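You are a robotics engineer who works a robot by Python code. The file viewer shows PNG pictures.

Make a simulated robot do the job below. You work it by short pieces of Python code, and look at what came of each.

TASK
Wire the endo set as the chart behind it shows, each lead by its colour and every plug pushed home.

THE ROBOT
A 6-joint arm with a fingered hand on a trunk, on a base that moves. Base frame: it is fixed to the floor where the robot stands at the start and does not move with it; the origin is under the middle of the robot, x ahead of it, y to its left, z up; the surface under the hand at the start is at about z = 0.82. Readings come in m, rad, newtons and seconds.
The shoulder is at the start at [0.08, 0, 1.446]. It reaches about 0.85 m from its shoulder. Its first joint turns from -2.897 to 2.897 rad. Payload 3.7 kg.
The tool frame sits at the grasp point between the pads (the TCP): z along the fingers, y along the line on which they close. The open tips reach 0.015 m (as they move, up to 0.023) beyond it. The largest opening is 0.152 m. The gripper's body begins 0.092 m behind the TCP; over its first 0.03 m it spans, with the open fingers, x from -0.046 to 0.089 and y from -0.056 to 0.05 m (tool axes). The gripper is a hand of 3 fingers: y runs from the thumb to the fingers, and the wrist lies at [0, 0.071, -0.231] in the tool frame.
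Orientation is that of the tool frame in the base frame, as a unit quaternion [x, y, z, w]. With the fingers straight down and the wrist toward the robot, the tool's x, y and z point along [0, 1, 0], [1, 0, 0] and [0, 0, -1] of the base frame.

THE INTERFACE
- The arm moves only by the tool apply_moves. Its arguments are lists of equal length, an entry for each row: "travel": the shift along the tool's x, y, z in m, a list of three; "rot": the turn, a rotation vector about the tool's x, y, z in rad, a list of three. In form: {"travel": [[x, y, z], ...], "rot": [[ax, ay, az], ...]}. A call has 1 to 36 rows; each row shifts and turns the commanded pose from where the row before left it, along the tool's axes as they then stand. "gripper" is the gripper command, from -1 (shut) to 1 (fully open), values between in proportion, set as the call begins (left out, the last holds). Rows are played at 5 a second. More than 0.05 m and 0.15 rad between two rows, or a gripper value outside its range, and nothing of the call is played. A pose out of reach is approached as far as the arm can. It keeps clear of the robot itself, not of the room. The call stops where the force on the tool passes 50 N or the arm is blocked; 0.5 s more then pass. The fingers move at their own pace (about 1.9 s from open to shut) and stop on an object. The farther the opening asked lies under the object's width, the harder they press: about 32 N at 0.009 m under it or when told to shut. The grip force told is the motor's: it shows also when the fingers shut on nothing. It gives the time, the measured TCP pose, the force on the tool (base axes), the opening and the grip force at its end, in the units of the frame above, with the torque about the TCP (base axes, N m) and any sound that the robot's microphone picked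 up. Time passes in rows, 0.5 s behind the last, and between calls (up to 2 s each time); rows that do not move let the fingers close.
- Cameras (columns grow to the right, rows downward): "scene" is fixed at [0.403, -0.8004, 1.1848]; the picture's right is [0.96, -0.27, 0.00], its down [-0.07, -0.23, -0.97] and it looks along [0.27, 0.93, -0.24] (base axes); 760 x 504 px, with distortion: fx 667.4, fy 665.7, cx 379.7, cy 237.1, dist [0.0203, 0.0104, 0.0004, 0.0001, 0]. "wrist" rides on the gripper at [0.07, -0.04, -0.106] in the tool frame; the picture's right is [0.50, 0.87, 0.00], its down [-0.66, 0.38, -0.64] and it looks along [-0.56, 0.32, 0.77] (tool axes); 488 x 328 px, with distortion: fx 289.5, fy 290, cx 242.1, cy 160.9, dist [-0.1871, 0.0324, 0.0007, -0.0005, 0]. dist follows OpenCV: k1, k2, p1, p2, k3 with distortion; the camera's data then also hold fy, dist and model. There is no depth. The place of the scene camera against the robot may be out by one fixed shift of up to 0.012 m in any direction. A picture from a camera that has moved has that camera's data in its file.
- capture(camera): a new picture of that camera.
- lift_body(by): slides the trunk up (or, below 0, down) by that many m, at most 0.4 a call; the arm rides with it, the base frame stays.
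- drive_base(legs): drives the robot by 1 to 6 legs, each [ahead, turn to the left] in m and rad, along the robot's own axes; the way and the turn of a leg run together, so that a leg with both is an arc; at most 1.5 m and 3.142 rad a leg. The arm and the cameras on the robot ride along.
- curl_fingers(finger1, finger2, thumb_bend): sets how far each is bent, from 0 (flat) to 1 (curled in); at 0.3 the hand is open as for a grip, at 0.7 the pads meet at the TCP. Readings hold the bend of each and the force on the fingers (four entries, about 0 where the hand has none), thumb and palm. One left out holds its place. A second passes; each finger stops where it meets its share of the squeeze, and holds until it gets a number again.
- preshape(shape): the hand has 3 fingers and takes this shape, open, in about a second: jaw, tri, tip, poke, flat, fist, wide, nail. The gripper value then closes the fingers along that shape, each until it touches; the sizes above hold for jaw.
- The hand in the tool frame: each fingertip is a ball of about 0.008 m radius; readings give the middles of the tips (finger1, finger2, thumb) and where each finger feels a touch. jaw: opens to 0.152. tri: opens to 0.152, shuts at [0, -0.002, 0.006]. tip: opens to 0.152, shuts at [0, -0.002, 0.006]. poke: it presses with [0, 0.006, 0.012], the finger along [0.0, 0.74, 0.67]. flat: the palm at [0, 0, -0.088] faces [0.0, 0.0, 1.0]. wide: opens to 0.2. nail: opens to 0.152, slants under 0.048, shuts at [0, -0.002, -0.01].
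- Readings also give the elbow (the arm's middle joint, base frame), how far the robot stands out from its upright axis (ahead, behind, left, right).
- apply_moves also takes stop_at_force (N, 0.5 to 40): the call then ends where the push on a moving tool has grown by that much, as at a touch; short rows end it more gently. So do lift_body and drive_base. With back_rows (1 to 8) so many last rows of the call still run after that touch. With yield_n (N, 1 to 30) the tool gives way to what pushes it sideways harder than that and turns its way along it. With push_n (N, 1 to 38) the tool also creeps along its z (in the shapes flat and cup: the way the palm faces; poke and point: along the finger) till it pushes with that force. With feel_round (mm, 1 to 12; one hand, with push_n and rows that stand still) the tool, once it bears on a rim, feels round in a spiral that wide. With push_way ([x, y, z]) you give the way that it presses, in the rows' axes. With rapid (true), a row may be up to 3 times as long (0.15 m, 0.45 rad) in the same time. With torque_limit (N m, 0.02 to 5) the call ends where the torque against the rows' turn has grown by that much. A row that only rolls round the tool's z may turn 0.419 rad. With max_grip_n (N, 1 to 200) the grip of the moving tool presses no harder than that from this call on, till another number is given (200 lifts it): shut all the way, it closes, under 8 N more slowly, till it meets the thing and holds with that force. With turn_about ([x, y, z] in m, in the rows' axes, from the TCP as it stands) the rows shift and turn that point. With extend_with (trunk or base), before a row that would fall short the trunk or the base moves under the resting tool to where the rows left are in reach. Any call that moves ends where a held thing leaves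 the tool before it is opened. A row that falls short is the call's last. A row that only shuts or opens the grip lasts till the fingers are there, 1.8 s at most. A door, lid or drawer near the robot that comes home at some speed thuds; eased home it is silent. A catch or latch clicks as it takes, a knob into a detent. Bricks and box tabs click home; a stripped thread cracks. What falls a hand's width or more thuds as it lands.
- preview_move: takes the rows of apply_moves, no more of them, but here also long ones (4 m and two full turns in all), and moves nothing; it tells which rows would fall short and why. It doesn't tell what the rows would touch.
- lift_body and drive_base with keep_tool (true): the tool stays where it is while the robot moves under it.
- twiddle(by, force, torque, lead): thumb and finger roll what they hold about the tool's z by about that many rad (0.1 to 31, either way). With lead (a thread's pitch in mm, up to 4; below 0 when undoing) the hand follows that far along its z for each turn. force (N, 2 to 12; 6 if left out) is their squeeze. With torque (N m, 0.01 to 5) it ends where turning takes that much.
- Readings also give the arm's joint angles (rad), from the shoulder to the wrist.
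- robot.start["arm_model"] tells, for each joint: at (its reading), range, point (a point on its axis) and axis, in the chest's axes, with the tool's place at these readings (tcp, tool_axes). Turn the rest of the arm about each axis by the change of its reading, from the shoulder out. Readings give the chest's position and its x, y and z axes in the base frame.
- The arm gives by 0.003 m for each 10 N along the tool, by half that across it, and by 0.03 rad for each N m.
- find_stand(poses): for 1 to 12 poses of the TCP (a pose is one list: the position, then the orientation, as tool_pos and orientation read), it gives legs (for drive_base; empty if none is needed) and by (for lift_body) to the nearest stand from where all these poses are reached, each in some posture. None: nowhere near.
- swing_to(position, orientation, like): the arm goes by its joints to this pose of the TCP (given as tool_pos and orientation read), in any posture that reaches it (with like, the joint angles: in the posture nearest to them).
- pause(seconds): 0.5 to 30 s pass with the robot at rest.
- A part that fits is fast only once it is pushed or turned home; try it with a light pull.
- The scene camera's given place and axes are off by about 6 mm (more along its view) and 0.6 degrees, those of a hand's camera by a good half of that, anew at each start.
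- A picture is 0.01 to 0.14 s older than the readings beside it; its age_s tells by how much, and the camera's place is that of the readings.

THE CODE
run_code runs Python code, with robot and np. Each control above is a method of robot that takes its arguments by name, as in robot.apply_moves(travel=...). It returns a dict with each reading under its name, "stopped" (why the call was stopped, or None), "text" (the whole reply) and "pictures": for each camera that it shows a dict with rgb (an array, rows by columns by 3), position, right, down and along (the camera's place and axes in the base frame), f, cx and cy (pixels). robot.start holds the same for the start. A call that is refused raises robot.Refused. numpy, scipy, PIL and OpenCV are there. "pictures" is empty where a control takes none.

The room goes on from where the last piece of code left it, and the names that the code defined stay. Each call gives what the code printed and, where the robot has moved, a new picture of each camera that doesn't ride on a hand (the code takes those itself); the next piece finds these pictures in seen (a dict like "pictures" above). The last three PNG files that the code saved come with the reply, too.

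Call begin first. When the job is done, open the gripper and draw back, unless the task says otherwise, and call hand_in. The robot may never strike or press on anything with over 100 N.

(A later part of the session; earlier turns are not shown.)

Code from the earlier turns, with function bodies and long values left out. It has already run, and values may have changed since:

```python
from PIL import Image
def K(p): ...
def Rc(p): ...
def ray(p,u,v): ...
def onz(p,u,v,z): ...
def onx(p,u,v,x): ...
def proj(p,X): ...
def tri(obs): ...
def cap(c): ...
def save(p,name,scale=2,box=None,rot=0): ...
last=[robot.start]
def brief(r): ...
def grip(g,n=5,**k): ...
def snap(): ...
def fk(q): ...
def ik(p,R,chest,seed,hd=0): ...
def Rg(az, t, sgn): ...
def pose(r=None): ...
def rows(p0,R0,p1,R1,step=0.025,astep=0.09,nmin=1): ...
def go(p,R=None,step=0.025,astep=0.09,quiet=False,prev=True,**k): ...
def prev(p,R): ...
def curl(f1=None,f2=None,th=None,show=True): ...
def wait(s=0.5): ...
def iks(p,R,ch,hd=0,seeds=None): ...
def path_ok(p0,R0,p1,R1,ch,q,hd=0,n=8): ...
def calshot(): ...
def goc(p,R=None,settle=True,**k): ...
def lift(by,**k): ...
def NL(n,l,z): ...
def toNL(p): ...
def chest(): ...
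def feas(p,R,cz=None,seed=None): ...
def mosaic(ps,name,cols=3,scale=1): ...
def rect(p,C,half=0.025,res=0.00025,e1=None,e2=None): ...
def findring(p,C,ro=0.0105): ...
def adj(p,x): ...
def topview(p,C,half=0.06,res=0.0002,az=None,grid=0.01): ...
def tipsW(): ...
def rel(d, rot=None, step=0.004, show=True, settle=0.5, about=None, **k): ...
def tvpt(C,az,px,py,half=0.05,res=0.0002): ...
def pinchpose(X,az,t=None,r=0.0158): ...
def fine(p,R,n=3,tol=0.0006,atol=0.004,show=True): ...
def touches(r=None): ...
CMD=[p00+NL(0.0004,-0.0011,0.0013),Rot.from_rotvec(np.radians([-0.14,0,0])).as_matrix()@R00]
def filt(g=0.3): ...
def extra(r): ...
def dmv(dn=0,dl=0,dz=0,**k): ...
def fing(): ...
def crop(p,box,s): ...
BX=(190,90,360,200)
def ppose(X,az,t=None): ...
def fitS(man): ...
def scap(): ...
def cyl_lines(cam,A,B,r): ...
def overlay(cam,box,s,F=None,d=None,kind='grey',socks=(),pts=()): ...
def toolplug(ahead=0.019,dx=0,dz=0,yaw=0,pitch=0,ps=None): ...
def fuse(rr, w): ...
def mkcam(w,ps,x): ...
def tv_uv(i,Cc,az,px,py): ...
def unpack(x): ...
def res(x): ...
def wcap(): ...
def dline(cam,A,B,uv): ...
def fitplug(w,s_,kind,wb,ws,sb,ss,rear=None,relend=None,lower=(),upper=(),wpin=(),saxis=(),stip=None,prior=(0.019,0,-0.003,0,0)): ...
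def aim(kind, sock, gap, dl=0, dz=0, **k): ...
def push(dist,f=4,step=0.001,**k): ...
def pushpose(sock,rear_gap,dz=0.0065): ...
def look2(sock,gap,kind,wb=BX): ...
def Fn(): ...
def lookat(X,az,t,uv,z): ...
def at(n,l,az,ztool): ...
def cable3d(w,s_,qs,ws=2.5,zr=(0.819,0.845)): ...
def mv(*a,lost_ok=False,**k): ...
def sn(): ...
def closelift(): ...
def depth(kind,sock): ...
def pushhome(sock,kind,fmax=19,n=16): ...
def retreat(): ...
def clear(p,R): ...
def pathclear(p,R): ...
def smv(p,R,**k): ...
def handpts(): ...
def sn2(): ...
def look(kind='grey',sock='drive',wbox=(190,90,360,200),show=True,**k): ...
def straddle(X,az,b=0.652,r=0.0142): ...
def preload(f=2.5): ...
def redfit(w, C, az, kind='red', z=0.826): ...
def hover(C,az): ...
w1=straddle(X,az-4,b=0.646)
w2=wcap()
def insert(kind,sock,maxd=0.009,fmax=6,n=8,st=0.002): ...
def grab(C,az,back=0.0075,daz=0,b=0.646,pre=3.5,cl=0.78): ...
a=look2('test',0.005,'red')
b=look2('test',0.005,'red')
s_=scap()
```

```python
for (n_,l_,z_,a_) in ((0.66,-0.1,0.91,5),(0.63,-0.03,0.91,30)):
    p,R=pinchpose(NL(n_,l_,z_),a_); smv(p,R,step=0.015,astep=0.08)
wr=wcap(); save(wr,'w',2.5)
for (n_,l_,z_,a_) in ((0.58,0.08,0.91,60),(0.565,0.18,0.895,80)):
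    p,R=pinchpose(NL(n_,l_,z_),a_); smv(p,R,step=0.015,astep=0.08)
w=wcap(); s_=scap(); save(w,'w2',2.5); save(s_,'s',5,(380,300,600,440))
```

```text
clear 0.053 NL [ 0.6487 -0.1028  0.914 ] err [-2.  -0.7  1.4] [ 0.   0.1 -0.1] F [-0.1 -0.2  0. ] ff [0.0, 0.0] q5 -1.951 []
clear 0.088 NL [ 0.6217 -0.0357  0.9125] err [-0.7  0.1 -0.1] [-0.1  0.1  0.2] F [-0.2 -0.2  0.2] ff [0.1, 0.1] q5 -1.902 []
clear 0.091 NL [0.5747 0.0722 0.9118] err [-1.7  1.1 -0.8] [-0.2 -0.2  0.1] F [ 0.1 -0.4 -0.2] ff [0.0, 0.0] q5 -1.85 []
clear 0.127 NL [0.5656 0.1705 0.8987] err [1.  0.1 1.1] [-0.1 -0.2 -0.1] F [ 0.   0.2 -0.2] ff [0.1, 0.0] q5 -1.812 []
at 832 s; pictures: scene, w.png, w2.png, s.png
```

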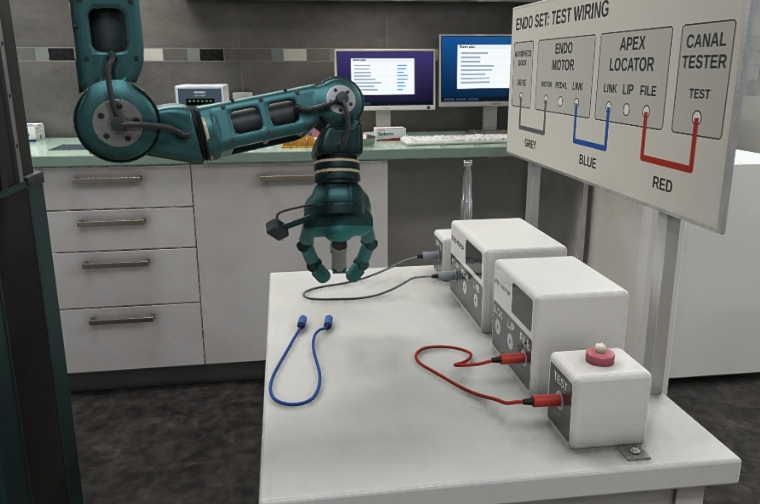

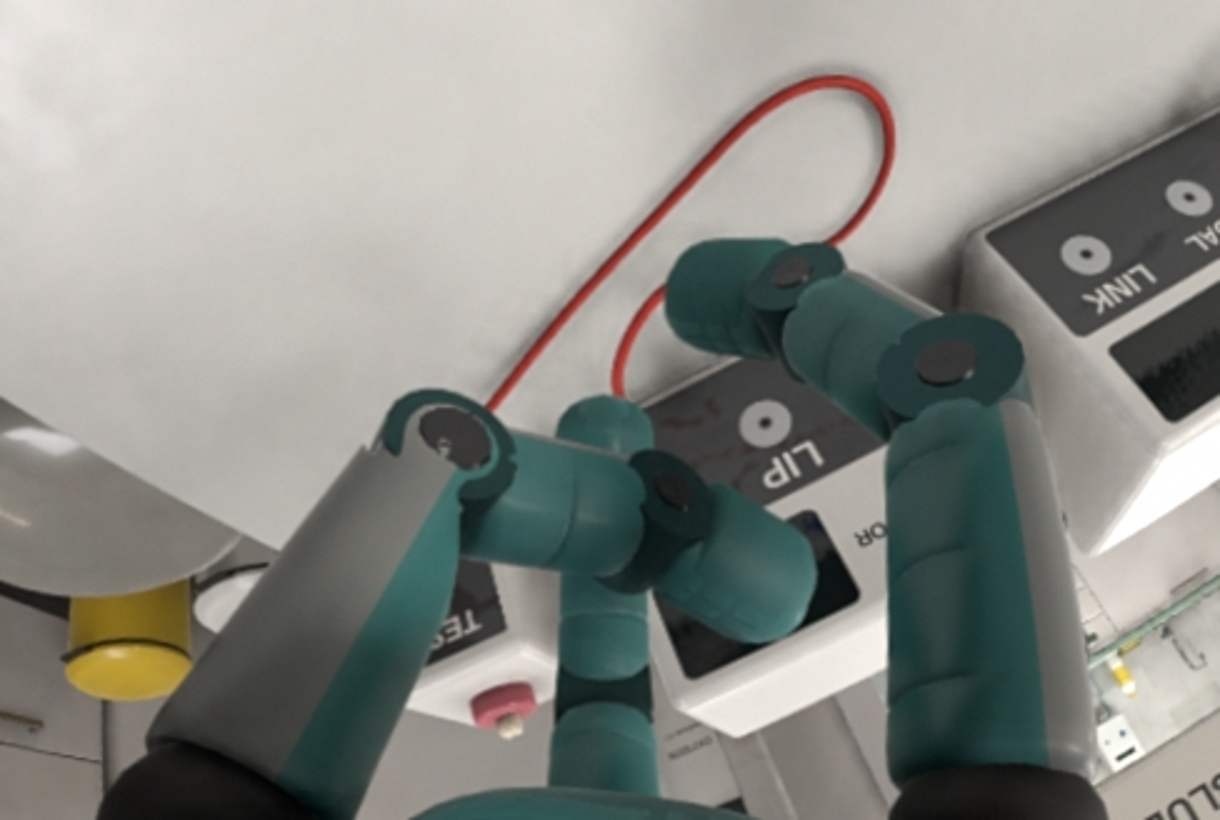

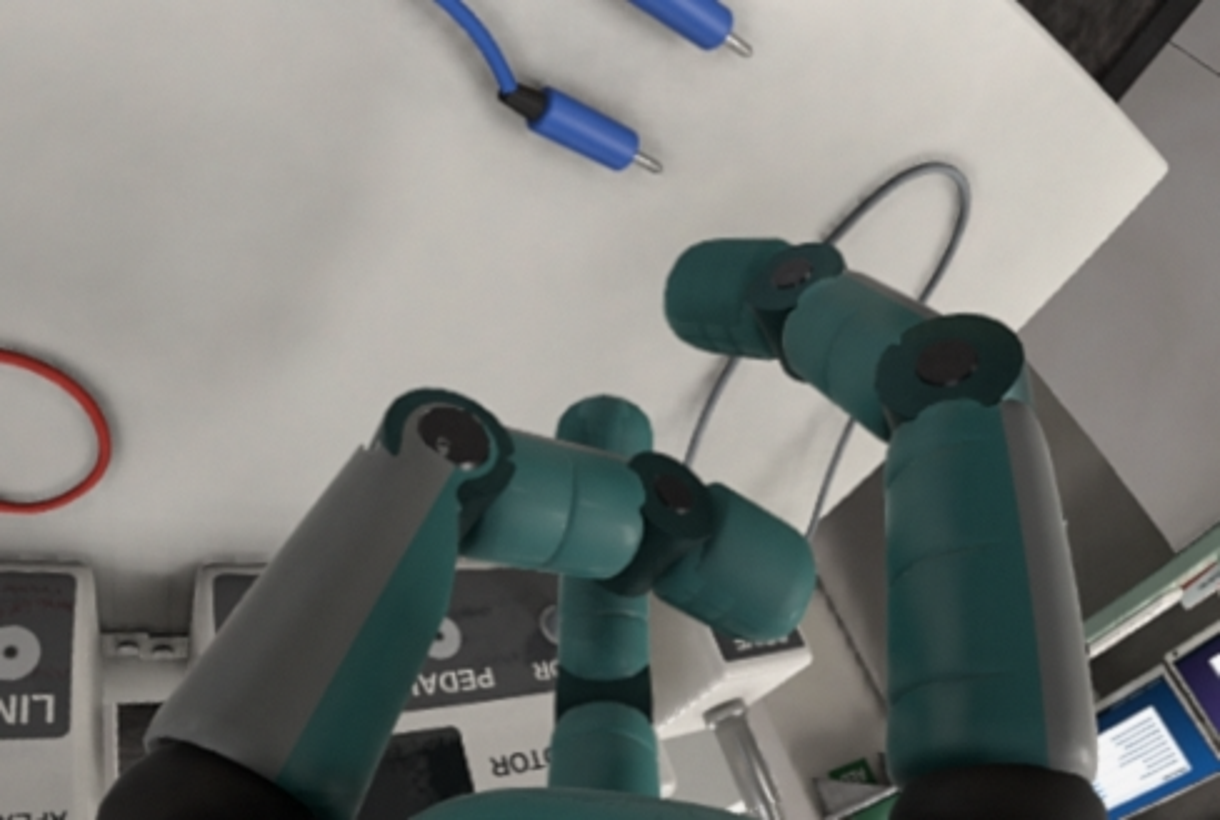

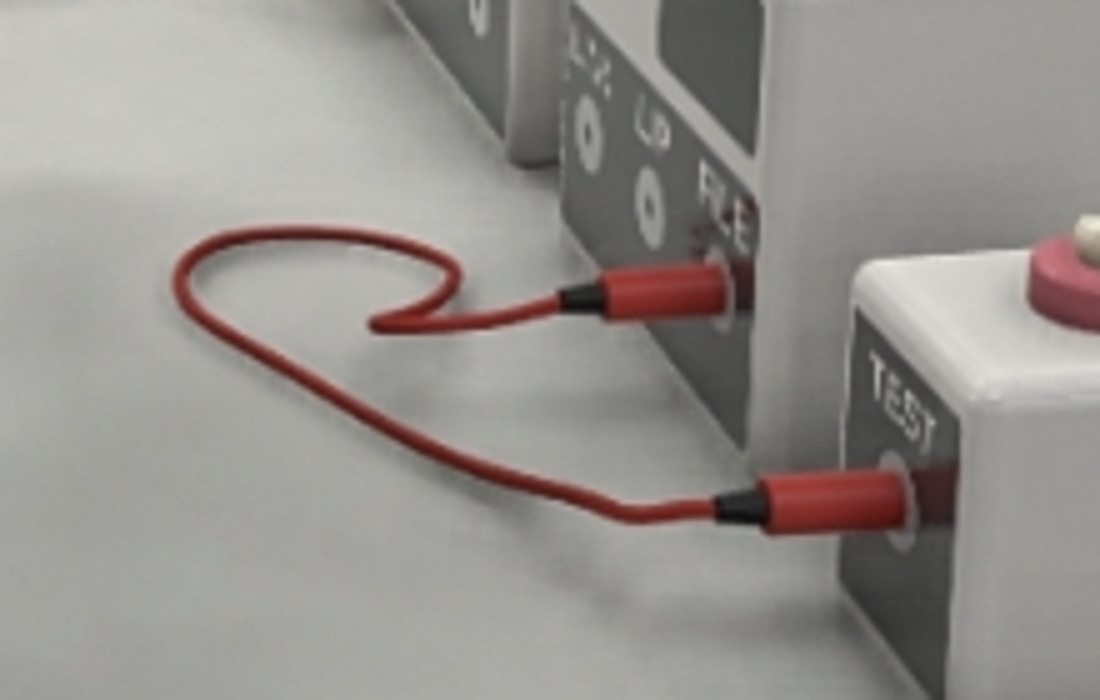

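```python
C0=onz(w,585/2.5,128/2.5,0.826); print(toNL(C0), toNL(onz(w,690/2.5,15/2.5,0.826)))
C,az,d=redfit(w,C0,80,'blue')
w=hover(C,az); C,az,d=redfit(w,C,az,'blue'); save(w,'w',2)
```

```text
[0.5495 0.1841 0.826 ] [0.5134 0.1943 0.826 ]
plug [0.5501 0.1849 0.826 ] az 74.6
clear 0.135 NL [0.5627 0.1683 0.8613] err [ 0.6 -1.2 -2.3] [-0.1 -0.1  0.3] F [ 0.3 -0.2  0.4] ff [0.0, 0.0] q5 -1.707 []
plug [0.5499 0.1865 0.826 ] az 73.0
at 834 s; pictures: scene, fit.png, w.png
```

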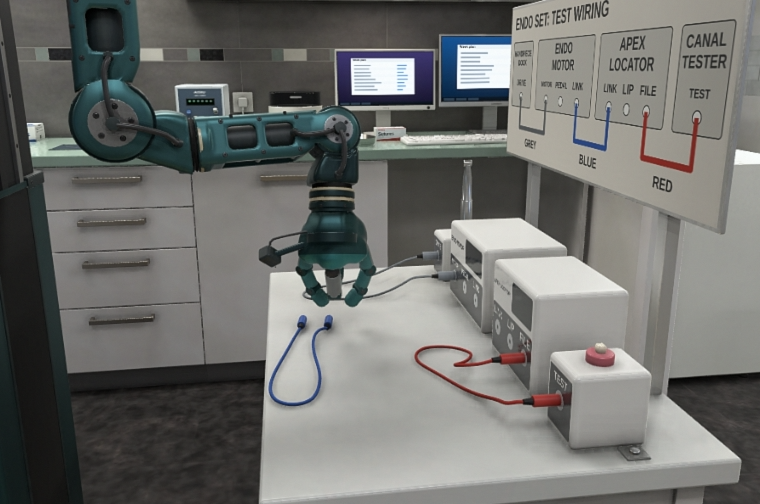

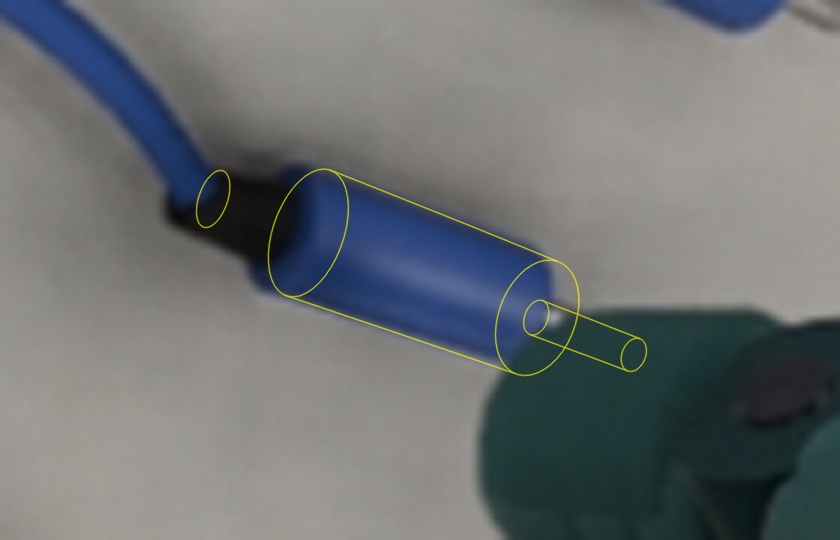

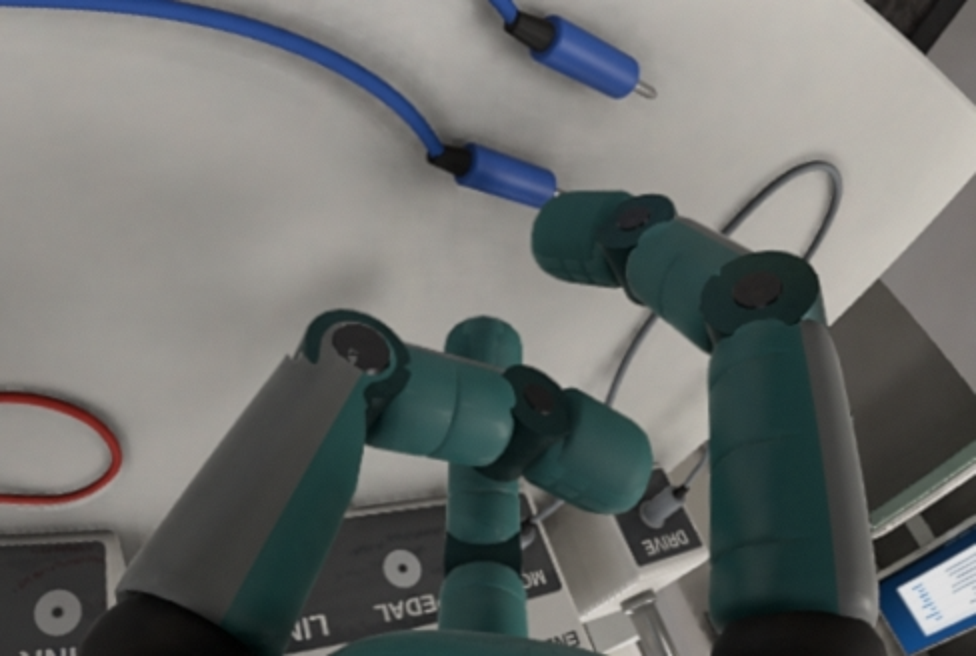

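```python
grab(C,az+0.5,back=0.0102)
```

```text
clear 0.1537760027415242
NL [0.5459 0.1677 0.8561] err [-1.1 -0.   1.2] [-0.1 -0.   0.4] F [ 0.1  0.  -0.2] ff [0.0, 0.0] q5 -1.688 []
NL [0.5462 0.168  0.8517] err [-0.8  0.3  0.8] [ 0.   0.1 -0.2] F [ 0.2 -0.1  0.4] ff [0.1, 0.1] q5 -1.672 []
NL [0.5467 0.1697 0.8459] err [-0.3  2.  -1. ] [ 0.  -0.  -0.2] F [-0.1  0.3 -0.1] ff [0.1, 0.0] q5 -1.656 []
NL [0.5466 0.1659 0.8332] err [-0.5 -1.7  6.3] [ 0.   0.1 -0.2] F [-0.3  0.1  0.1] ff [0.0, 0.0] q5 -1.606 ["stopped in row 16: the force on the tool changed by as much as was asked; the commanded pose now lies on the row's line, as far along as the tool got"]
[0.5311 0.18   0.8316] [0.5655 0.1736 0.8318]
NL [0.5473 0.1667 0.8331] err [ 0.3 -1.1  0.7] [ 0.1 -0.3 -0.2] F [0.1 0.1 3.8] ff [3.4, 1.0] q5 -1.604 ['touch: [[0.0192, 0.0051, 0.0162], [-0.0187, 0.0043, 0.0165], -]']
tips [[0.0166, 0.0104, 0.0072], [-0.0152, 0.0087, 0.007]] ['touch: [[0.018, 0.0056, 0.0165], [-0.0176, 0.0046, 0.0166], -]'] ff [3.4, 1.0, 0.0] bend [0.64, 0.64, 1.0]
curl [0.68, 0.7, 1.0] [[0.0108, 0.0062, 0.0051], [-0.0099, 0.0057, 0.004], [0.0002, 0.0307, -0.0417]] [9.1, 8.6, 0.0, 0.1, 0.0, 0.0] F [-0.9, 1.4, 3.1] None
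tips [[0.0108, 0.0062, 0.0051], [-0.0099, 0.0057, 0.004]] ['touch: [[0.0069, 0.005, 0.0084], [-0.0035, 0.005, 0.0058], -]'] ff [9.1, 8.3, 0.1] bend [0.68, 0.7, 1.0]
at 847 s; pictures: scene, a.png
```

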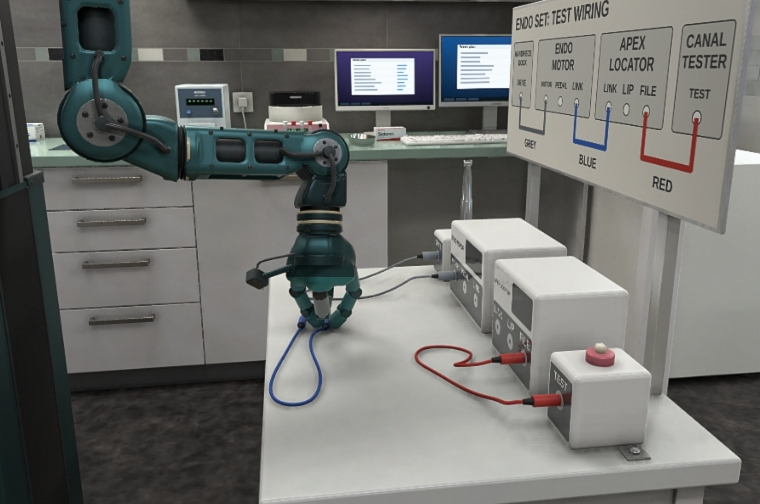

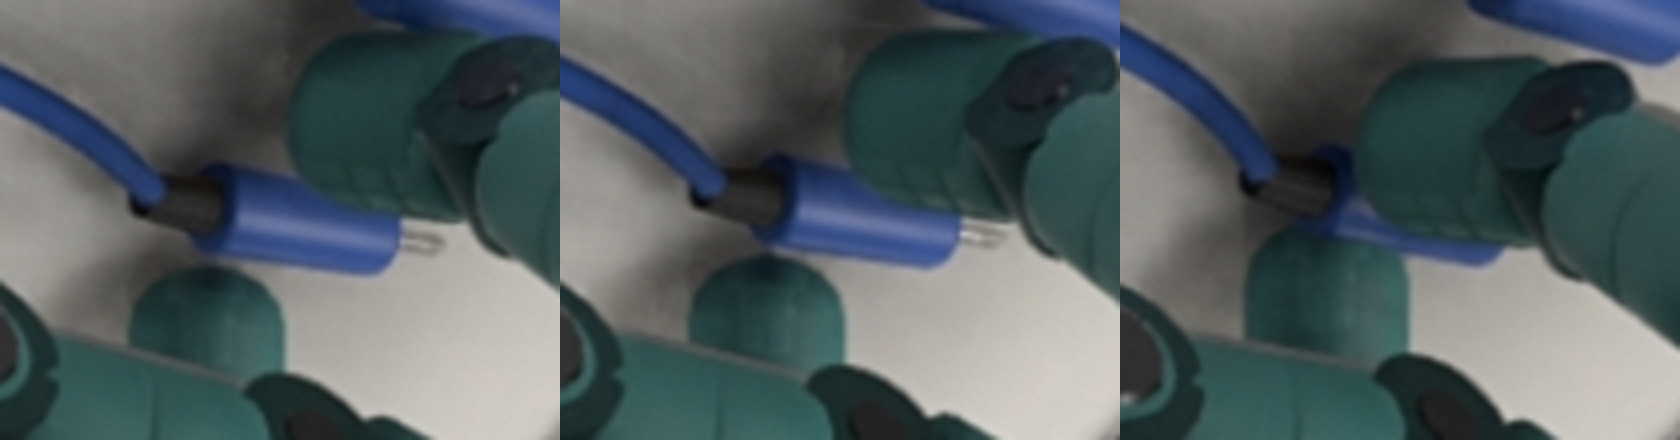

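```python
ims=[]
dmv(dz=0.004,step=0.001,g=0); fing(); ims.append(wcap())
dmv(dz=0.008,step=0.002,g=0); fing(); ims.append(wcap())
Image.fromarray(np.hstack([crop(x,(190,90,330,200),5) for x in ims])).save('a.png')
```

```text
NL [0.5459 0.1662 0.8363] err [-1.1 -1.7 -0.1] [ 0.  -0.1 -0. ] F [ 0.2  0.1 -0.2] ff [7.2, 7.7] q5 -1.618 ['touch: [[0.0064, 0.0055, 0.008], [-0.0045, 0.0041, 0.0078], -]']
tips [[0.0108, 0.0062, 0.0051], [-0.0099, 0.0057, 0.004]] ['touch: [[0.0057, 0.0053, 0.0083], [-0.0035, 0.0049, 0.0081], -]'] ff [7.2, 7.7, 0.0] bend [0.68, 0.7, 1.0]
NL [0.5469 0.1685 0.8443] err [-0.1  0.7 -0.1] [ 0.  -0.2 -0.2] F [ 0.1 -0.2  0.2] ff [7.2, 7.5] q5 -1.651 ['touch: [[0.0055, 0.0047, 0.0078], [-0.0044, 0.0045, 0.0074], -]']
tips [[0.011, 0.0054, 0.0051], [-0.0099, 0.0057, 0.004]] ['touch: [[0.0053, 0.0048, 0.0088], [-0.0034, 0.0044, 0.0083], -]'] ff [7.2, 7.5, 0.1] bend [0.68, 0.7, 1.0]
at 851 s; pictures: scene, a.png
```

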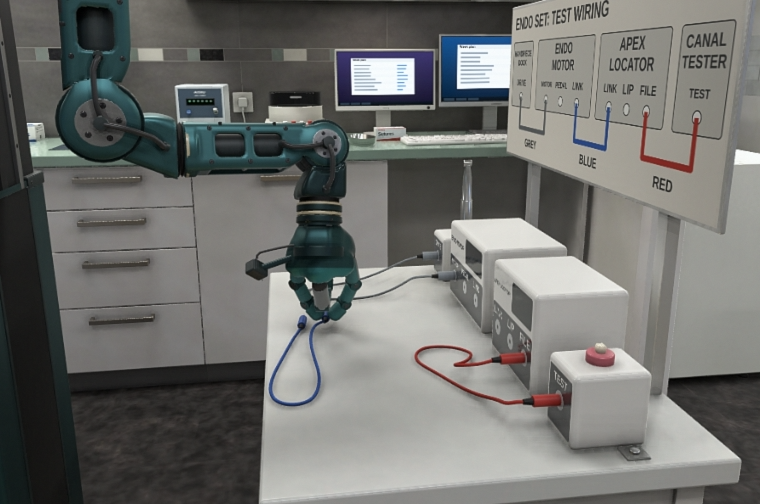

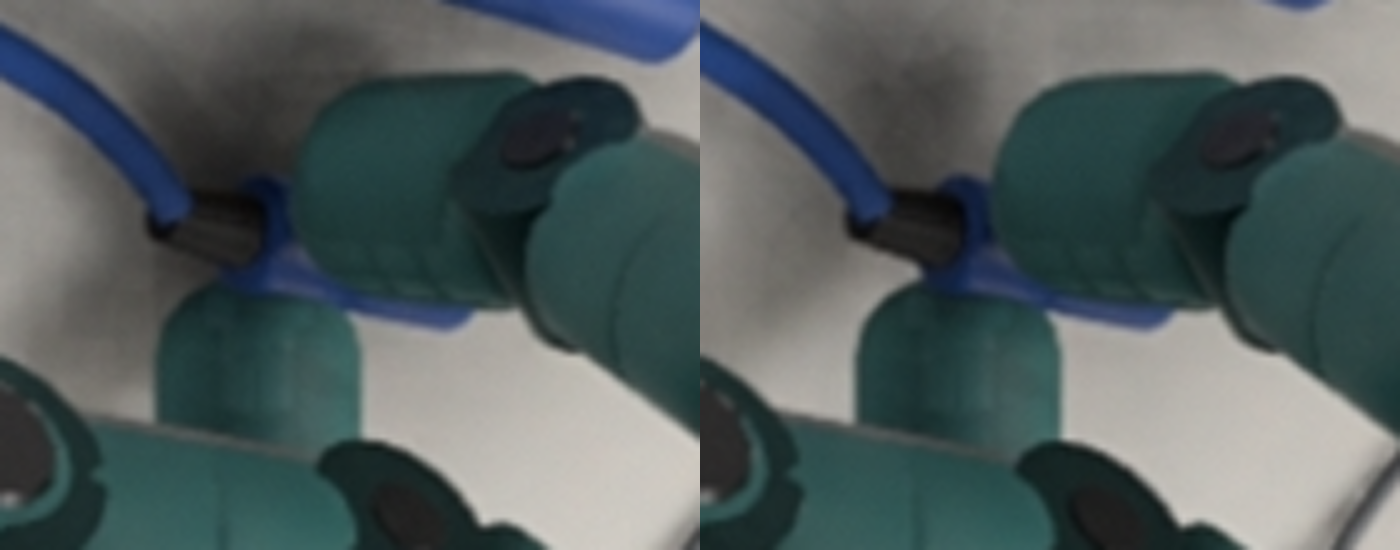

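```python
dmv(dz=0.014,step=0.003); 
for a_,n_,l_ in ((60,0.60,0.18),(35,0.645,0.16),(10,0.67,0.11),(-5,0.678,0.06)):
    p,R=pinchpose(NL(n_,l_,0.858),a_); smv(p,R,step=0.005,astep=0.05)
HP=dict(ahead=0.017,dx=0.0008,dz=0.002,yaw=0,pitch=0)
p,R=aim('blue','alink',0.055); smv(p,R,step=0.003,astep=0.03); fing()
w,s_=look('blue','alink',**HP)
```

```text
NL [0.547  0.168  0.8592] err [0.  0.2 0.8] [ 0.  -0.  -0.2] F [ 0.5 -0.2 -0.1] ff [7.2, 7.6] q5 -1.7 ['touch: [[0.0065, 0.0052, 0.0086], [-0.0043, 0.0052, 0.008], -]']
clear 0.113 NL [0.5958 0.1715 0.8595] err [-0.6  0.3 -1.1] [-0.  0.  0.] F [ 0.1 -0.2 -0.2] ff [7.2, 7.6] q5 -1.772 ['touch: [[0.0052, 0.0051, 0.0084], [-0.0041, 0.0054, 0.008], -]']
clear 0.078 NL [0.6366 0.1541 0.8619] err [-1.3  0.5  1.3] [-0.  -0.2  0.3] F [-0.2 -0.2 -0.1] ff [7.2, 7.6] q5 -1.852 ['touch: [[0.0059, 0.0051, 0.0075], [-0.0043, 0.005, 0.0084], -]']
clear 0.070 NL [0.66   0.1046 0.862 ] err [-0.9 -2.5  1.4] [0.  0.1 0. ] F [ 0.1  0.1 -0.2] ff [7.2, 7.5] q5 -1.883 ['touch: [[0.0058, 0.0048, 0.0079], [-0.0035, 0.0044, 0.0083], -]']
clear 0.070 NL [0.6684 0.0594 0.8594] err [-0.  -0.1 -1.2] [-0. -0. -0.] F [ 0.2 -0.  -0.1] ff [7.1, 7.4] q5 -1.878 ['touch: [[0.0048, 0.0049, 0.0074], [-0.0045, 0.0051, 0.0082], -]']
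clear 0.072 NL [0.6645 0.0477 0.865 ] err [-0.7 -0.2 -0.8] [-0.1  0.   0.2] F [ 0.3 -0.1  0.2] ff [7.1, 7.5] q5 -1.906 ['touch: [[0.0066, 0.0052, 0.0083], [-0.0038, 0.0045, 0.0078], -]']
tips [[0.011, 0.0054, 0.0051], [-0.0099, 0.0057, 0.004]] ['touch: [[0.0053, 0.0051, 0.0074], [-0.004, 0.0045, 0.0083], -]'] ff [7.1, 7.5, 0.0] bend [0.68, 0.7, 1.0]
tool [0.6653 0.0471 0.8657] cmd [0.6651 0.0478 0.8656] tip-socket mm [-55.   -1.1  -0.1] dir [0.9999 0.0123 0.0002] sbox (395, 302, 495, 358)
at 867 s; pictures: scene, a.png, b.png
```

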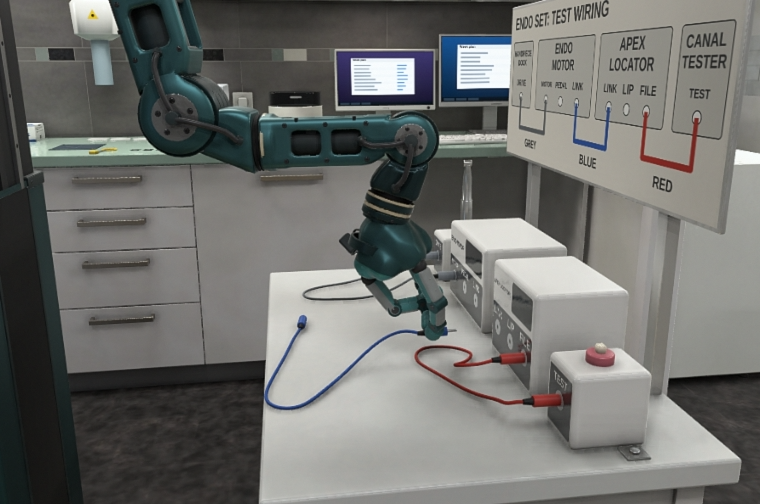

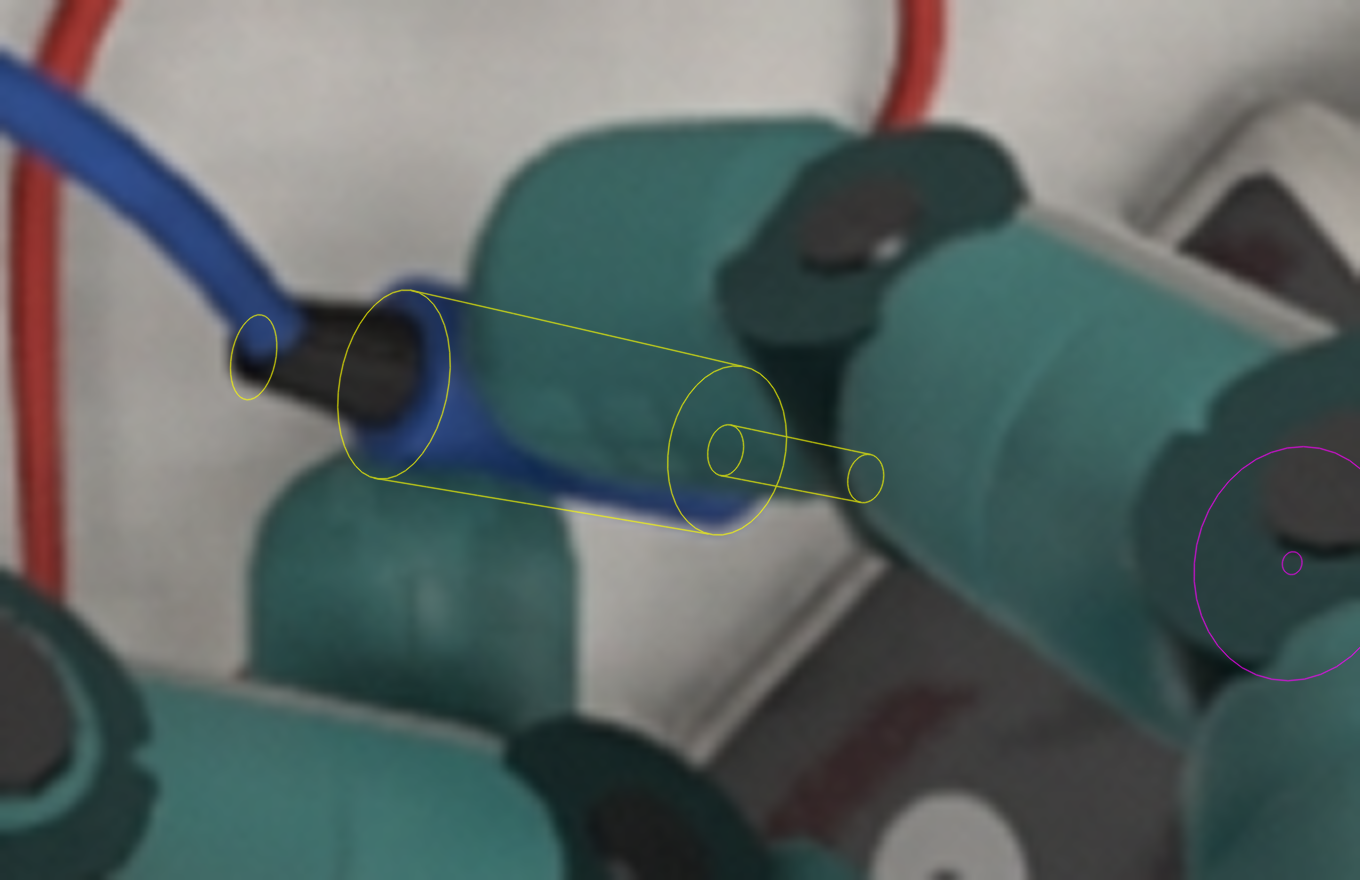

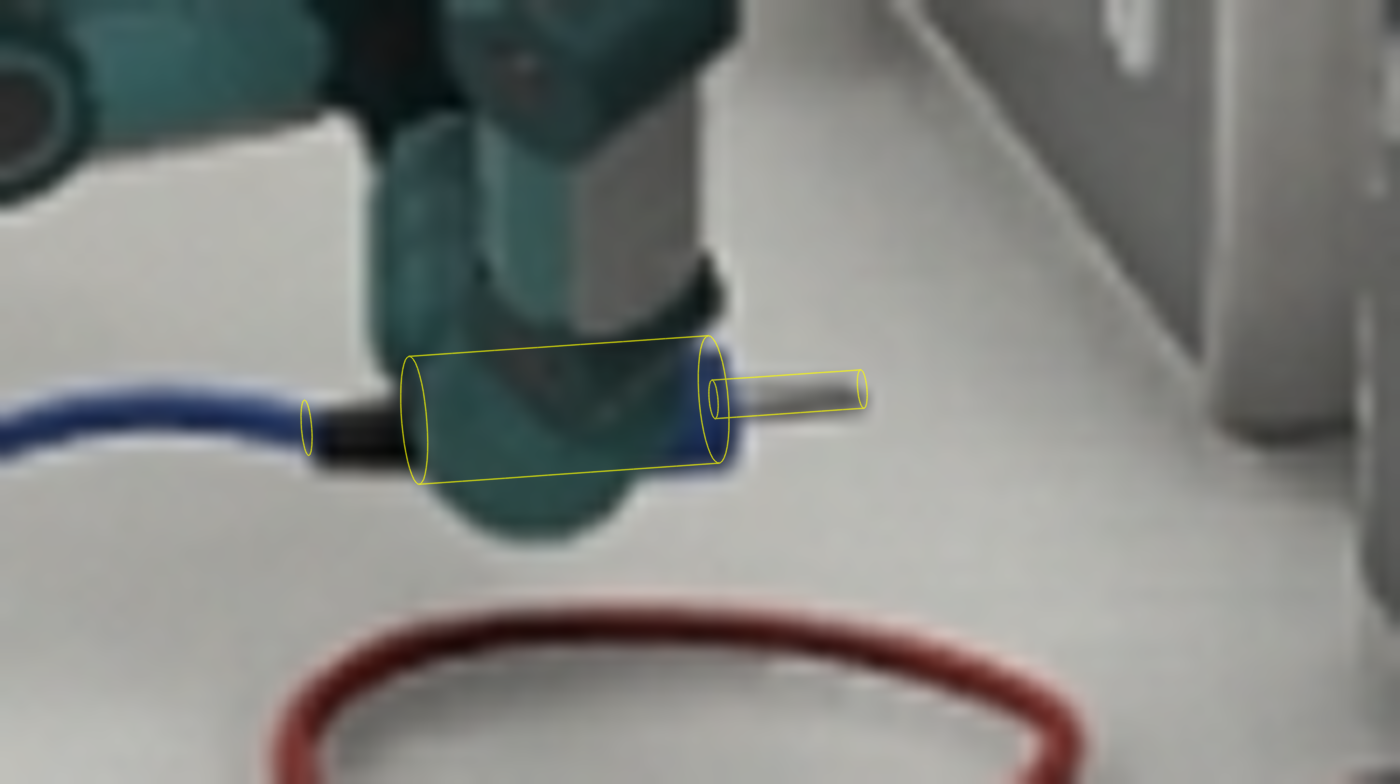

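```python
p,R=pinchpose(NL(0.665,0.135,0.858),0); smv(p,R,step=0.006,astep=0.05)
mv(np.r_[p[:2],0.840],R,step=0.003,stop_at_force=3)
for z_ in (0.836,0.834,0.8325,0.831,0.8295):
    mv(np.r_[CMD[0][:2],z_],R,step=0.001,g=0,lost_ok=True); 
    if last[0]['mean force'][2]>11: break
fing(); w=wcap(); Image.fromarray(crop(w,(150,60,370,220),6)).save('a.png')
```

```text
clear 0.077 NL [0.6571 0.1339 0.8604] err [ 1.6  0.1 -0.2] [-0.1 -0.  -0.3] F [-0.2 -0.1 -0. ] ff [7.1, 7.5] q5 -1.897 ['touch: [[0.0057, 0.005, 0.0083], [-0.0033, 0.0047, 0.0081], -]']
NL [0.6552 0.1343 0.8403] err [-0.3  0.6  0.3] [-0.1 -0.  -0.3] F [ 0.   0.2 -0.4] ff [7.1, 7.6] q5 -1.819 ['touch: [[0.0064, 0.0048, 0.0079], [-0.0041, 0.0052, 0.0082], -]']
NL [0.6544 0.1338 0.8355] err [-1.  -0.1 -0.5] [-0.1 -0.   0.3] F [ 0.1 -0.5 -0.1] ff [7.1, 7.5] q5 -1.801 ['touch: [[0.0063, 0.005, 0.0078], [-0.0031, 0.0053, 0.0078], -]']
NL [0.6545 0.1347 0.8328] err [-0.9  0.9 -1.2] [-0.1 -0.   0.3] F [-0.   0.4  0.9] ff [7.4, 7.6] q5 -1.792 ['touch: [[0.0062, 0.005, 0.008], [-0.0045, 0.0048, 0.0079], -]']
NL [0.6544 0.1347 0.8325] err [-1.   0.9  0. ] [-0.1 -0.1  0.2] F [-0.4  0.2  2.5] ff [7.8, 8.1] q5 -1.791 ['touch: [[0.0068, 0.0046, 0.0085], [-0.0038, 0.0051, 0.0081], -]']
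NL [0.6564 0.1322 0.8318] err [ 1.  -1.7  0.8] [-0.1 -0.1  0.2] F [-1.   0.   5.4] ff [9.9, 9.7] q5 -1.787 ['touch: [[0.0063, 0.0054, 0.0066], [-0.0041, 0.0042, 0.0074], -]']
NL [0.6563 0.1323 0.8316] err [ 0.8 -1.6  2.1] [-0.1 -0.3  0.3] F [-1.1  0.3  7.3] ff [10.8, 10.4] q5 -1.784 ['touch: [[0.0058, 0.0052, 0.0068], [-0.0043, 0.0053, 0.0068], -]']
tips [[0.011, 0.0054, 0.0051], [-0.0097, 0.0056, 0.0038]] ['touch: [[0.0064, 0.0049, 0.0067], [-0.0039, 0.0043, 0.0067], -]'] ff [10.8, 10.4, 0.0] bend [0.68, 0.7, 1.0]
at 879 s; pictures: scene, a.png
```

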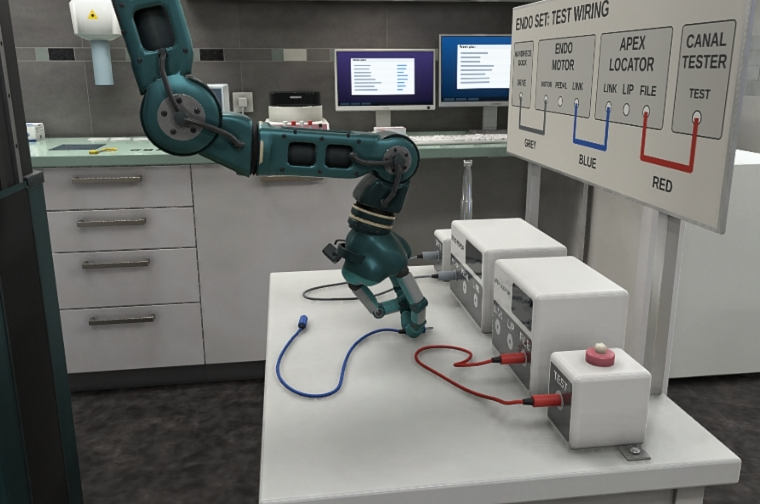

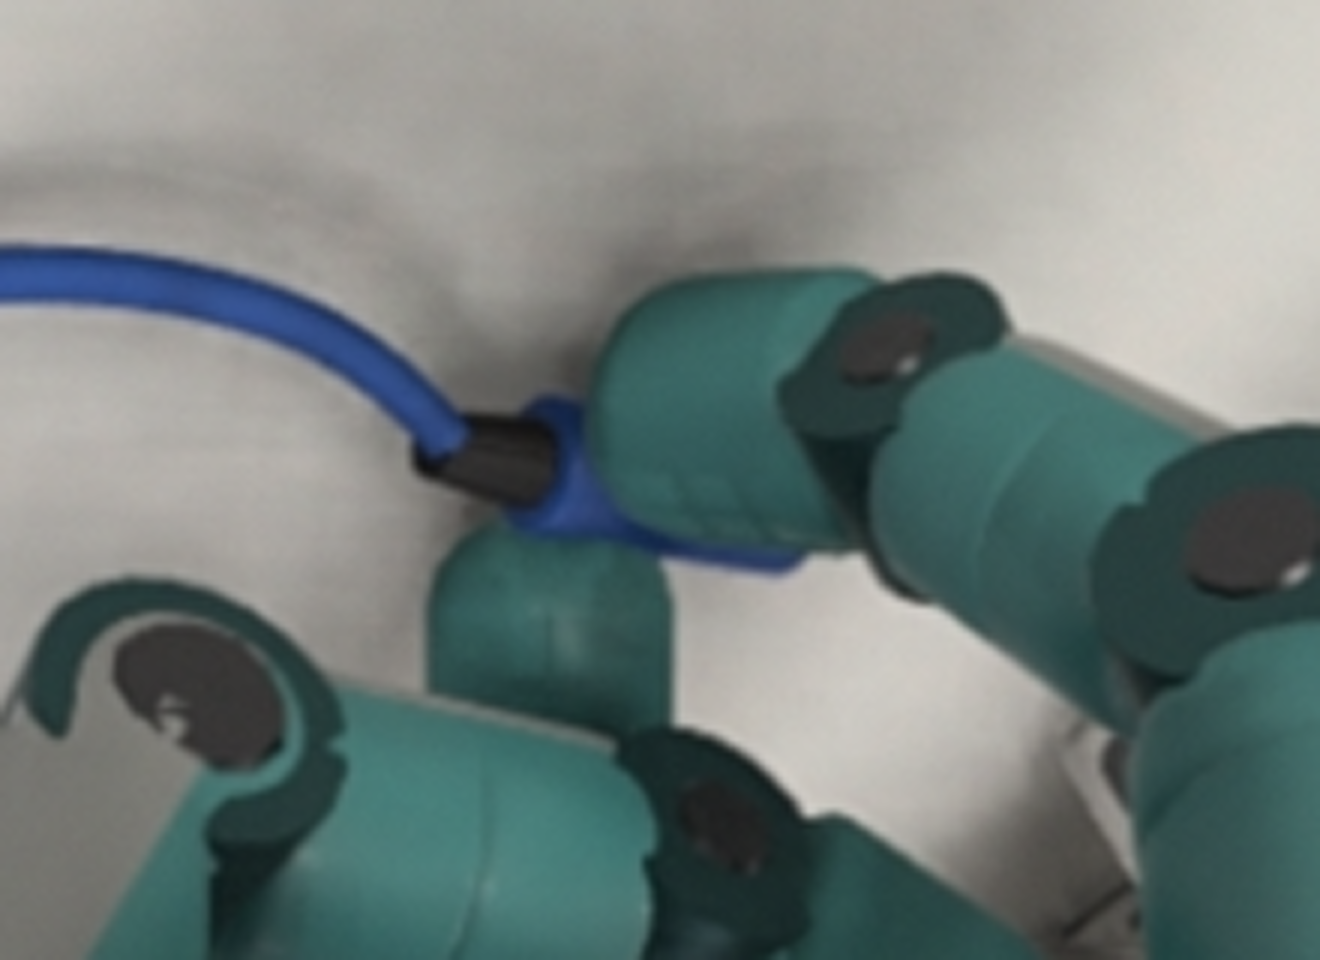

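```python
for z_ in (0.828,0.8265,0.825):
    mv(np.r_[CMD[0][:2],z_],R,step=0.001,g=0,lost_ok=True); 
    if last[0]['mean force'][2]>12.5: break
fing()
mv(np.r_[CMD[0][:2],0.836],R,step=0.001,g=0); 
for i in range(3): wait(0.5); fing()
w=wcap(); Image.fromarray(crop(w,BX,8)).save('a.png')
```

```text
NL [0.6564 0.1324 0.8313] err [ 0.9 -1.5  3.3] [-0.1 -0.4  0.3] F [-1.2  0.2 10.2] ff [12.4, 11.5] q5 -1.78 ['touch: [[0.0057, 0.0051, 0.0082], [-0.0043, 0.0044, 0.0074], -]']
NL [0.6558 0.1346 0.8317] err [0.3 0.7 5.2] [ 0.  -0.6  0.3] F [-1.3  0.  14.6] ff [15.5, 12.9] q5 -1.775 ['touch: [[0.0072, 0.0046, 0.0078], [-0.0052, 0.0055, 0.0066], -]']
tips [[0.0103, 0.0057, 0.004], [-0.0097, 0.0056, 0.0038]] ['touch: [[0.0071, 0.0038, 0.0077], [-0.0051, 0.0053, 0.0072], -]'] ff [15.5, 12.9, 0.0] bend [0.69, 0.7, 1.0]
NL [0.6559 0.1336 0.8354] err [ 0.5 -0.3 -0.6] [ 0.1 -0.   0.3] F [ 0.1 -0.4 -0.1] ff [7.0, 7.1] q5 -1.798 ['touch: [[0.0056, 0.0063, 0.0087], [-0.0056, 0.0064, 0.0081], -]']
tips [[0.0107, 0.0063, 0.0057], [-0.0097, 0.0056, 0.0038]] ['touch: [[0.006, 0.0051, 0.0086], [-0.005, 0.0051, 0.0082], -]'] ff [6.9, 7.1, 0.1] bend [0.69, 0.69, 1.0]
tips [[0.0107, 0.0063, 0.0057], [-0.0097, 0.0056, 0.0038]] ['touch: [[0.0056, 0.005, 0.0073], [-0.0047, 0.0052, 0.0075], -]'] ff [6.8, 7.0, 0.0] bend [0.69, 0.69, 1.0]
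tips [[0.0107, 0.0063, 0.0057], [-0.0097, 0.0056, 0.0038]] ['touch: [[0.0064, 0.0051, 0.0079], [-0.0047, 0.0052, 0.0077], -]'] ff [6.8, 7.0, 0.0] bend [0.69, 0.69, 1.0]
at 885 s; pictures: scene, a.png
```

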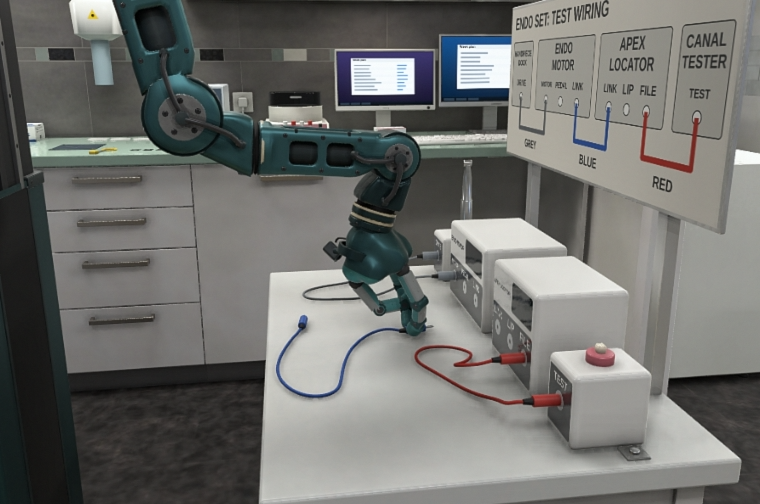

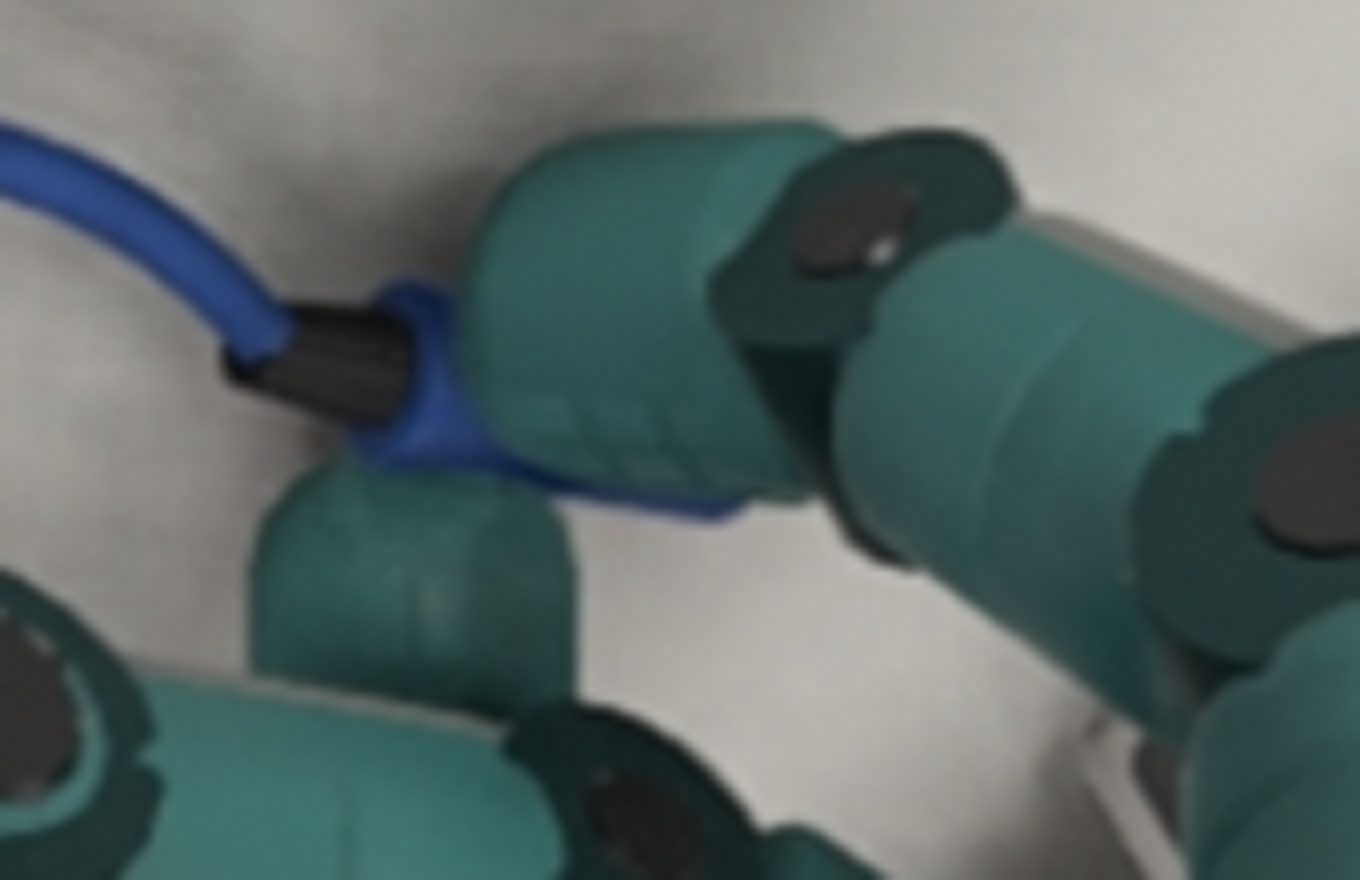

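```python
mv(np.r_[CMD[0][:2],0.8295],R,step=0.001,g=0,lost_ok=True); fing()
curl(0.66,0.66); wait(0.4); fing(); w1=wcap()
curl(0.79,0.79); wait(0.8); fing(); w2=wcap()
Image.fromarray(np.hstack([crop(x,(190,90,330,200),5) for x in (w1,w2)])).save('a.png')
```

```text
NL [0.656  0.1341 0.8335] err [0.6 0.3 4. ] [ 0.1 -0.3  0.3] F [-1.4 -0.8  7.1] ff [10.5, 10.3] q5 -1.782 ['touch: [[0.0057, 0.0046, 0.0074], [-0.0053, 0.0046, 0.0068], -]']
tips [[0.0107, 0.0063, 0.0057], [-0.0097, 0.0056, 0.0038]] ['touch: [[0.0057, 0.0046, 0.0078], [-0.0046, 0.0046, 0.007], -]'] ff [10.5, 10.3, 0.1] bend [0.69, 0.7, 1.0]
curl [0.66, 0.66, 1.0] [[0.013, 0.0071, 0.0064], [-0.0148, 0.0094, 0.0041], [-0.0002, 0.0304, -0.0413]] [8.9, 0.0, 0.0, 0.0, 0.1, 0.0] F [2.8, 2.5, 8.7] None
Traceback (most recent call last):
  File "code121", line 2, in <module>
    curl(0.66,0.66); wait(0.4); fing(); w1=wcap()
                     ~~~~^^^^^
  File "code7", line 35, in wait
    r=robot.pause(seconds=s); last[0]=r; return r
Refused: 0.4 is not a number from 0.5 to 30
at 889 s; pictures: scene
```

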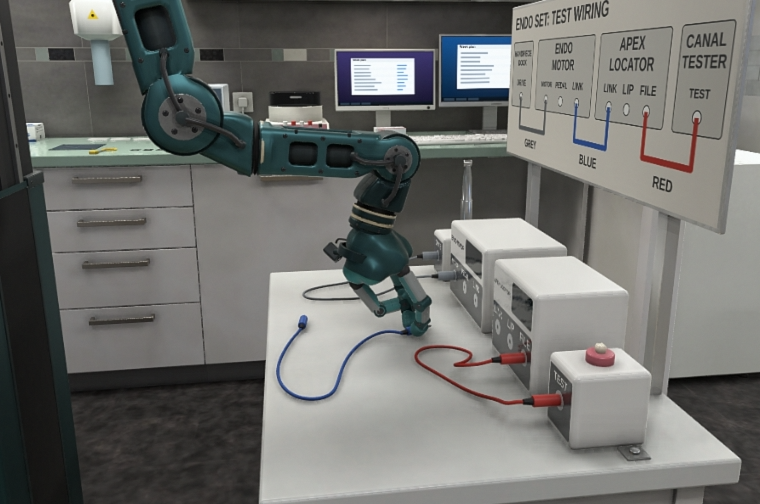

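```python
mv(np.r_[CMD[0][:2],0.8345],R,step=0.002,g=0,lost_ok=True)
curl(0.63,0.63); curl(0.646,0.646); dmv(dn=0.002,g=0.3,lost_ok=True); fing()
w1=wcap(); Image.fromarray(crop(w1,(190,90,330,200),6)).save('a.png')
```

```text
NL [0.6548 0.1348 0.8336] err [-0.6  0.9 -0.9] [-0.   0.2  0.2] F [-0.1 -0.1  0.1] ff [0.0, 0.2] q5 -1.792 []
curl [0.63, 0.63, 0.99] [[0.0194, 0.0108, 0.0058], [-0.0189, 0.0111, 0.0063], [0.0011, 0.0299, -0.04]] [0.1, 0.1, 0.0, 0.1, 0.2, 0.0] F [0.5, -0.8, -0.3] None
curl [0.64, 0.64, 1.0] [[0.0171, 0.0093, 0.0059], [-0.0166, 0.0104, 0.0057], [0.0002, 0.0296, -0.0395]] [0.0, 0.0, 0.0, 0.0, 0.1, 0.0] F [0.6, -0.5, 0.1] None
NL [0.6586 0.1349 0.8345] err [1.2 1.  0. ] [-0.   0.2  0.2] F [ 0.1 -0.3  0. ] ff [0.1, 0.0] q5 -1.794 []
tips [[0.0171, 0.0093, 0.0059], [-0.0166, 0.0104, 0.0057]] [] ff [0.1, 0.0, 0.1] bend [0.64, 0.64, 1.0]
at 894 s; pictures: scene, a.png
```

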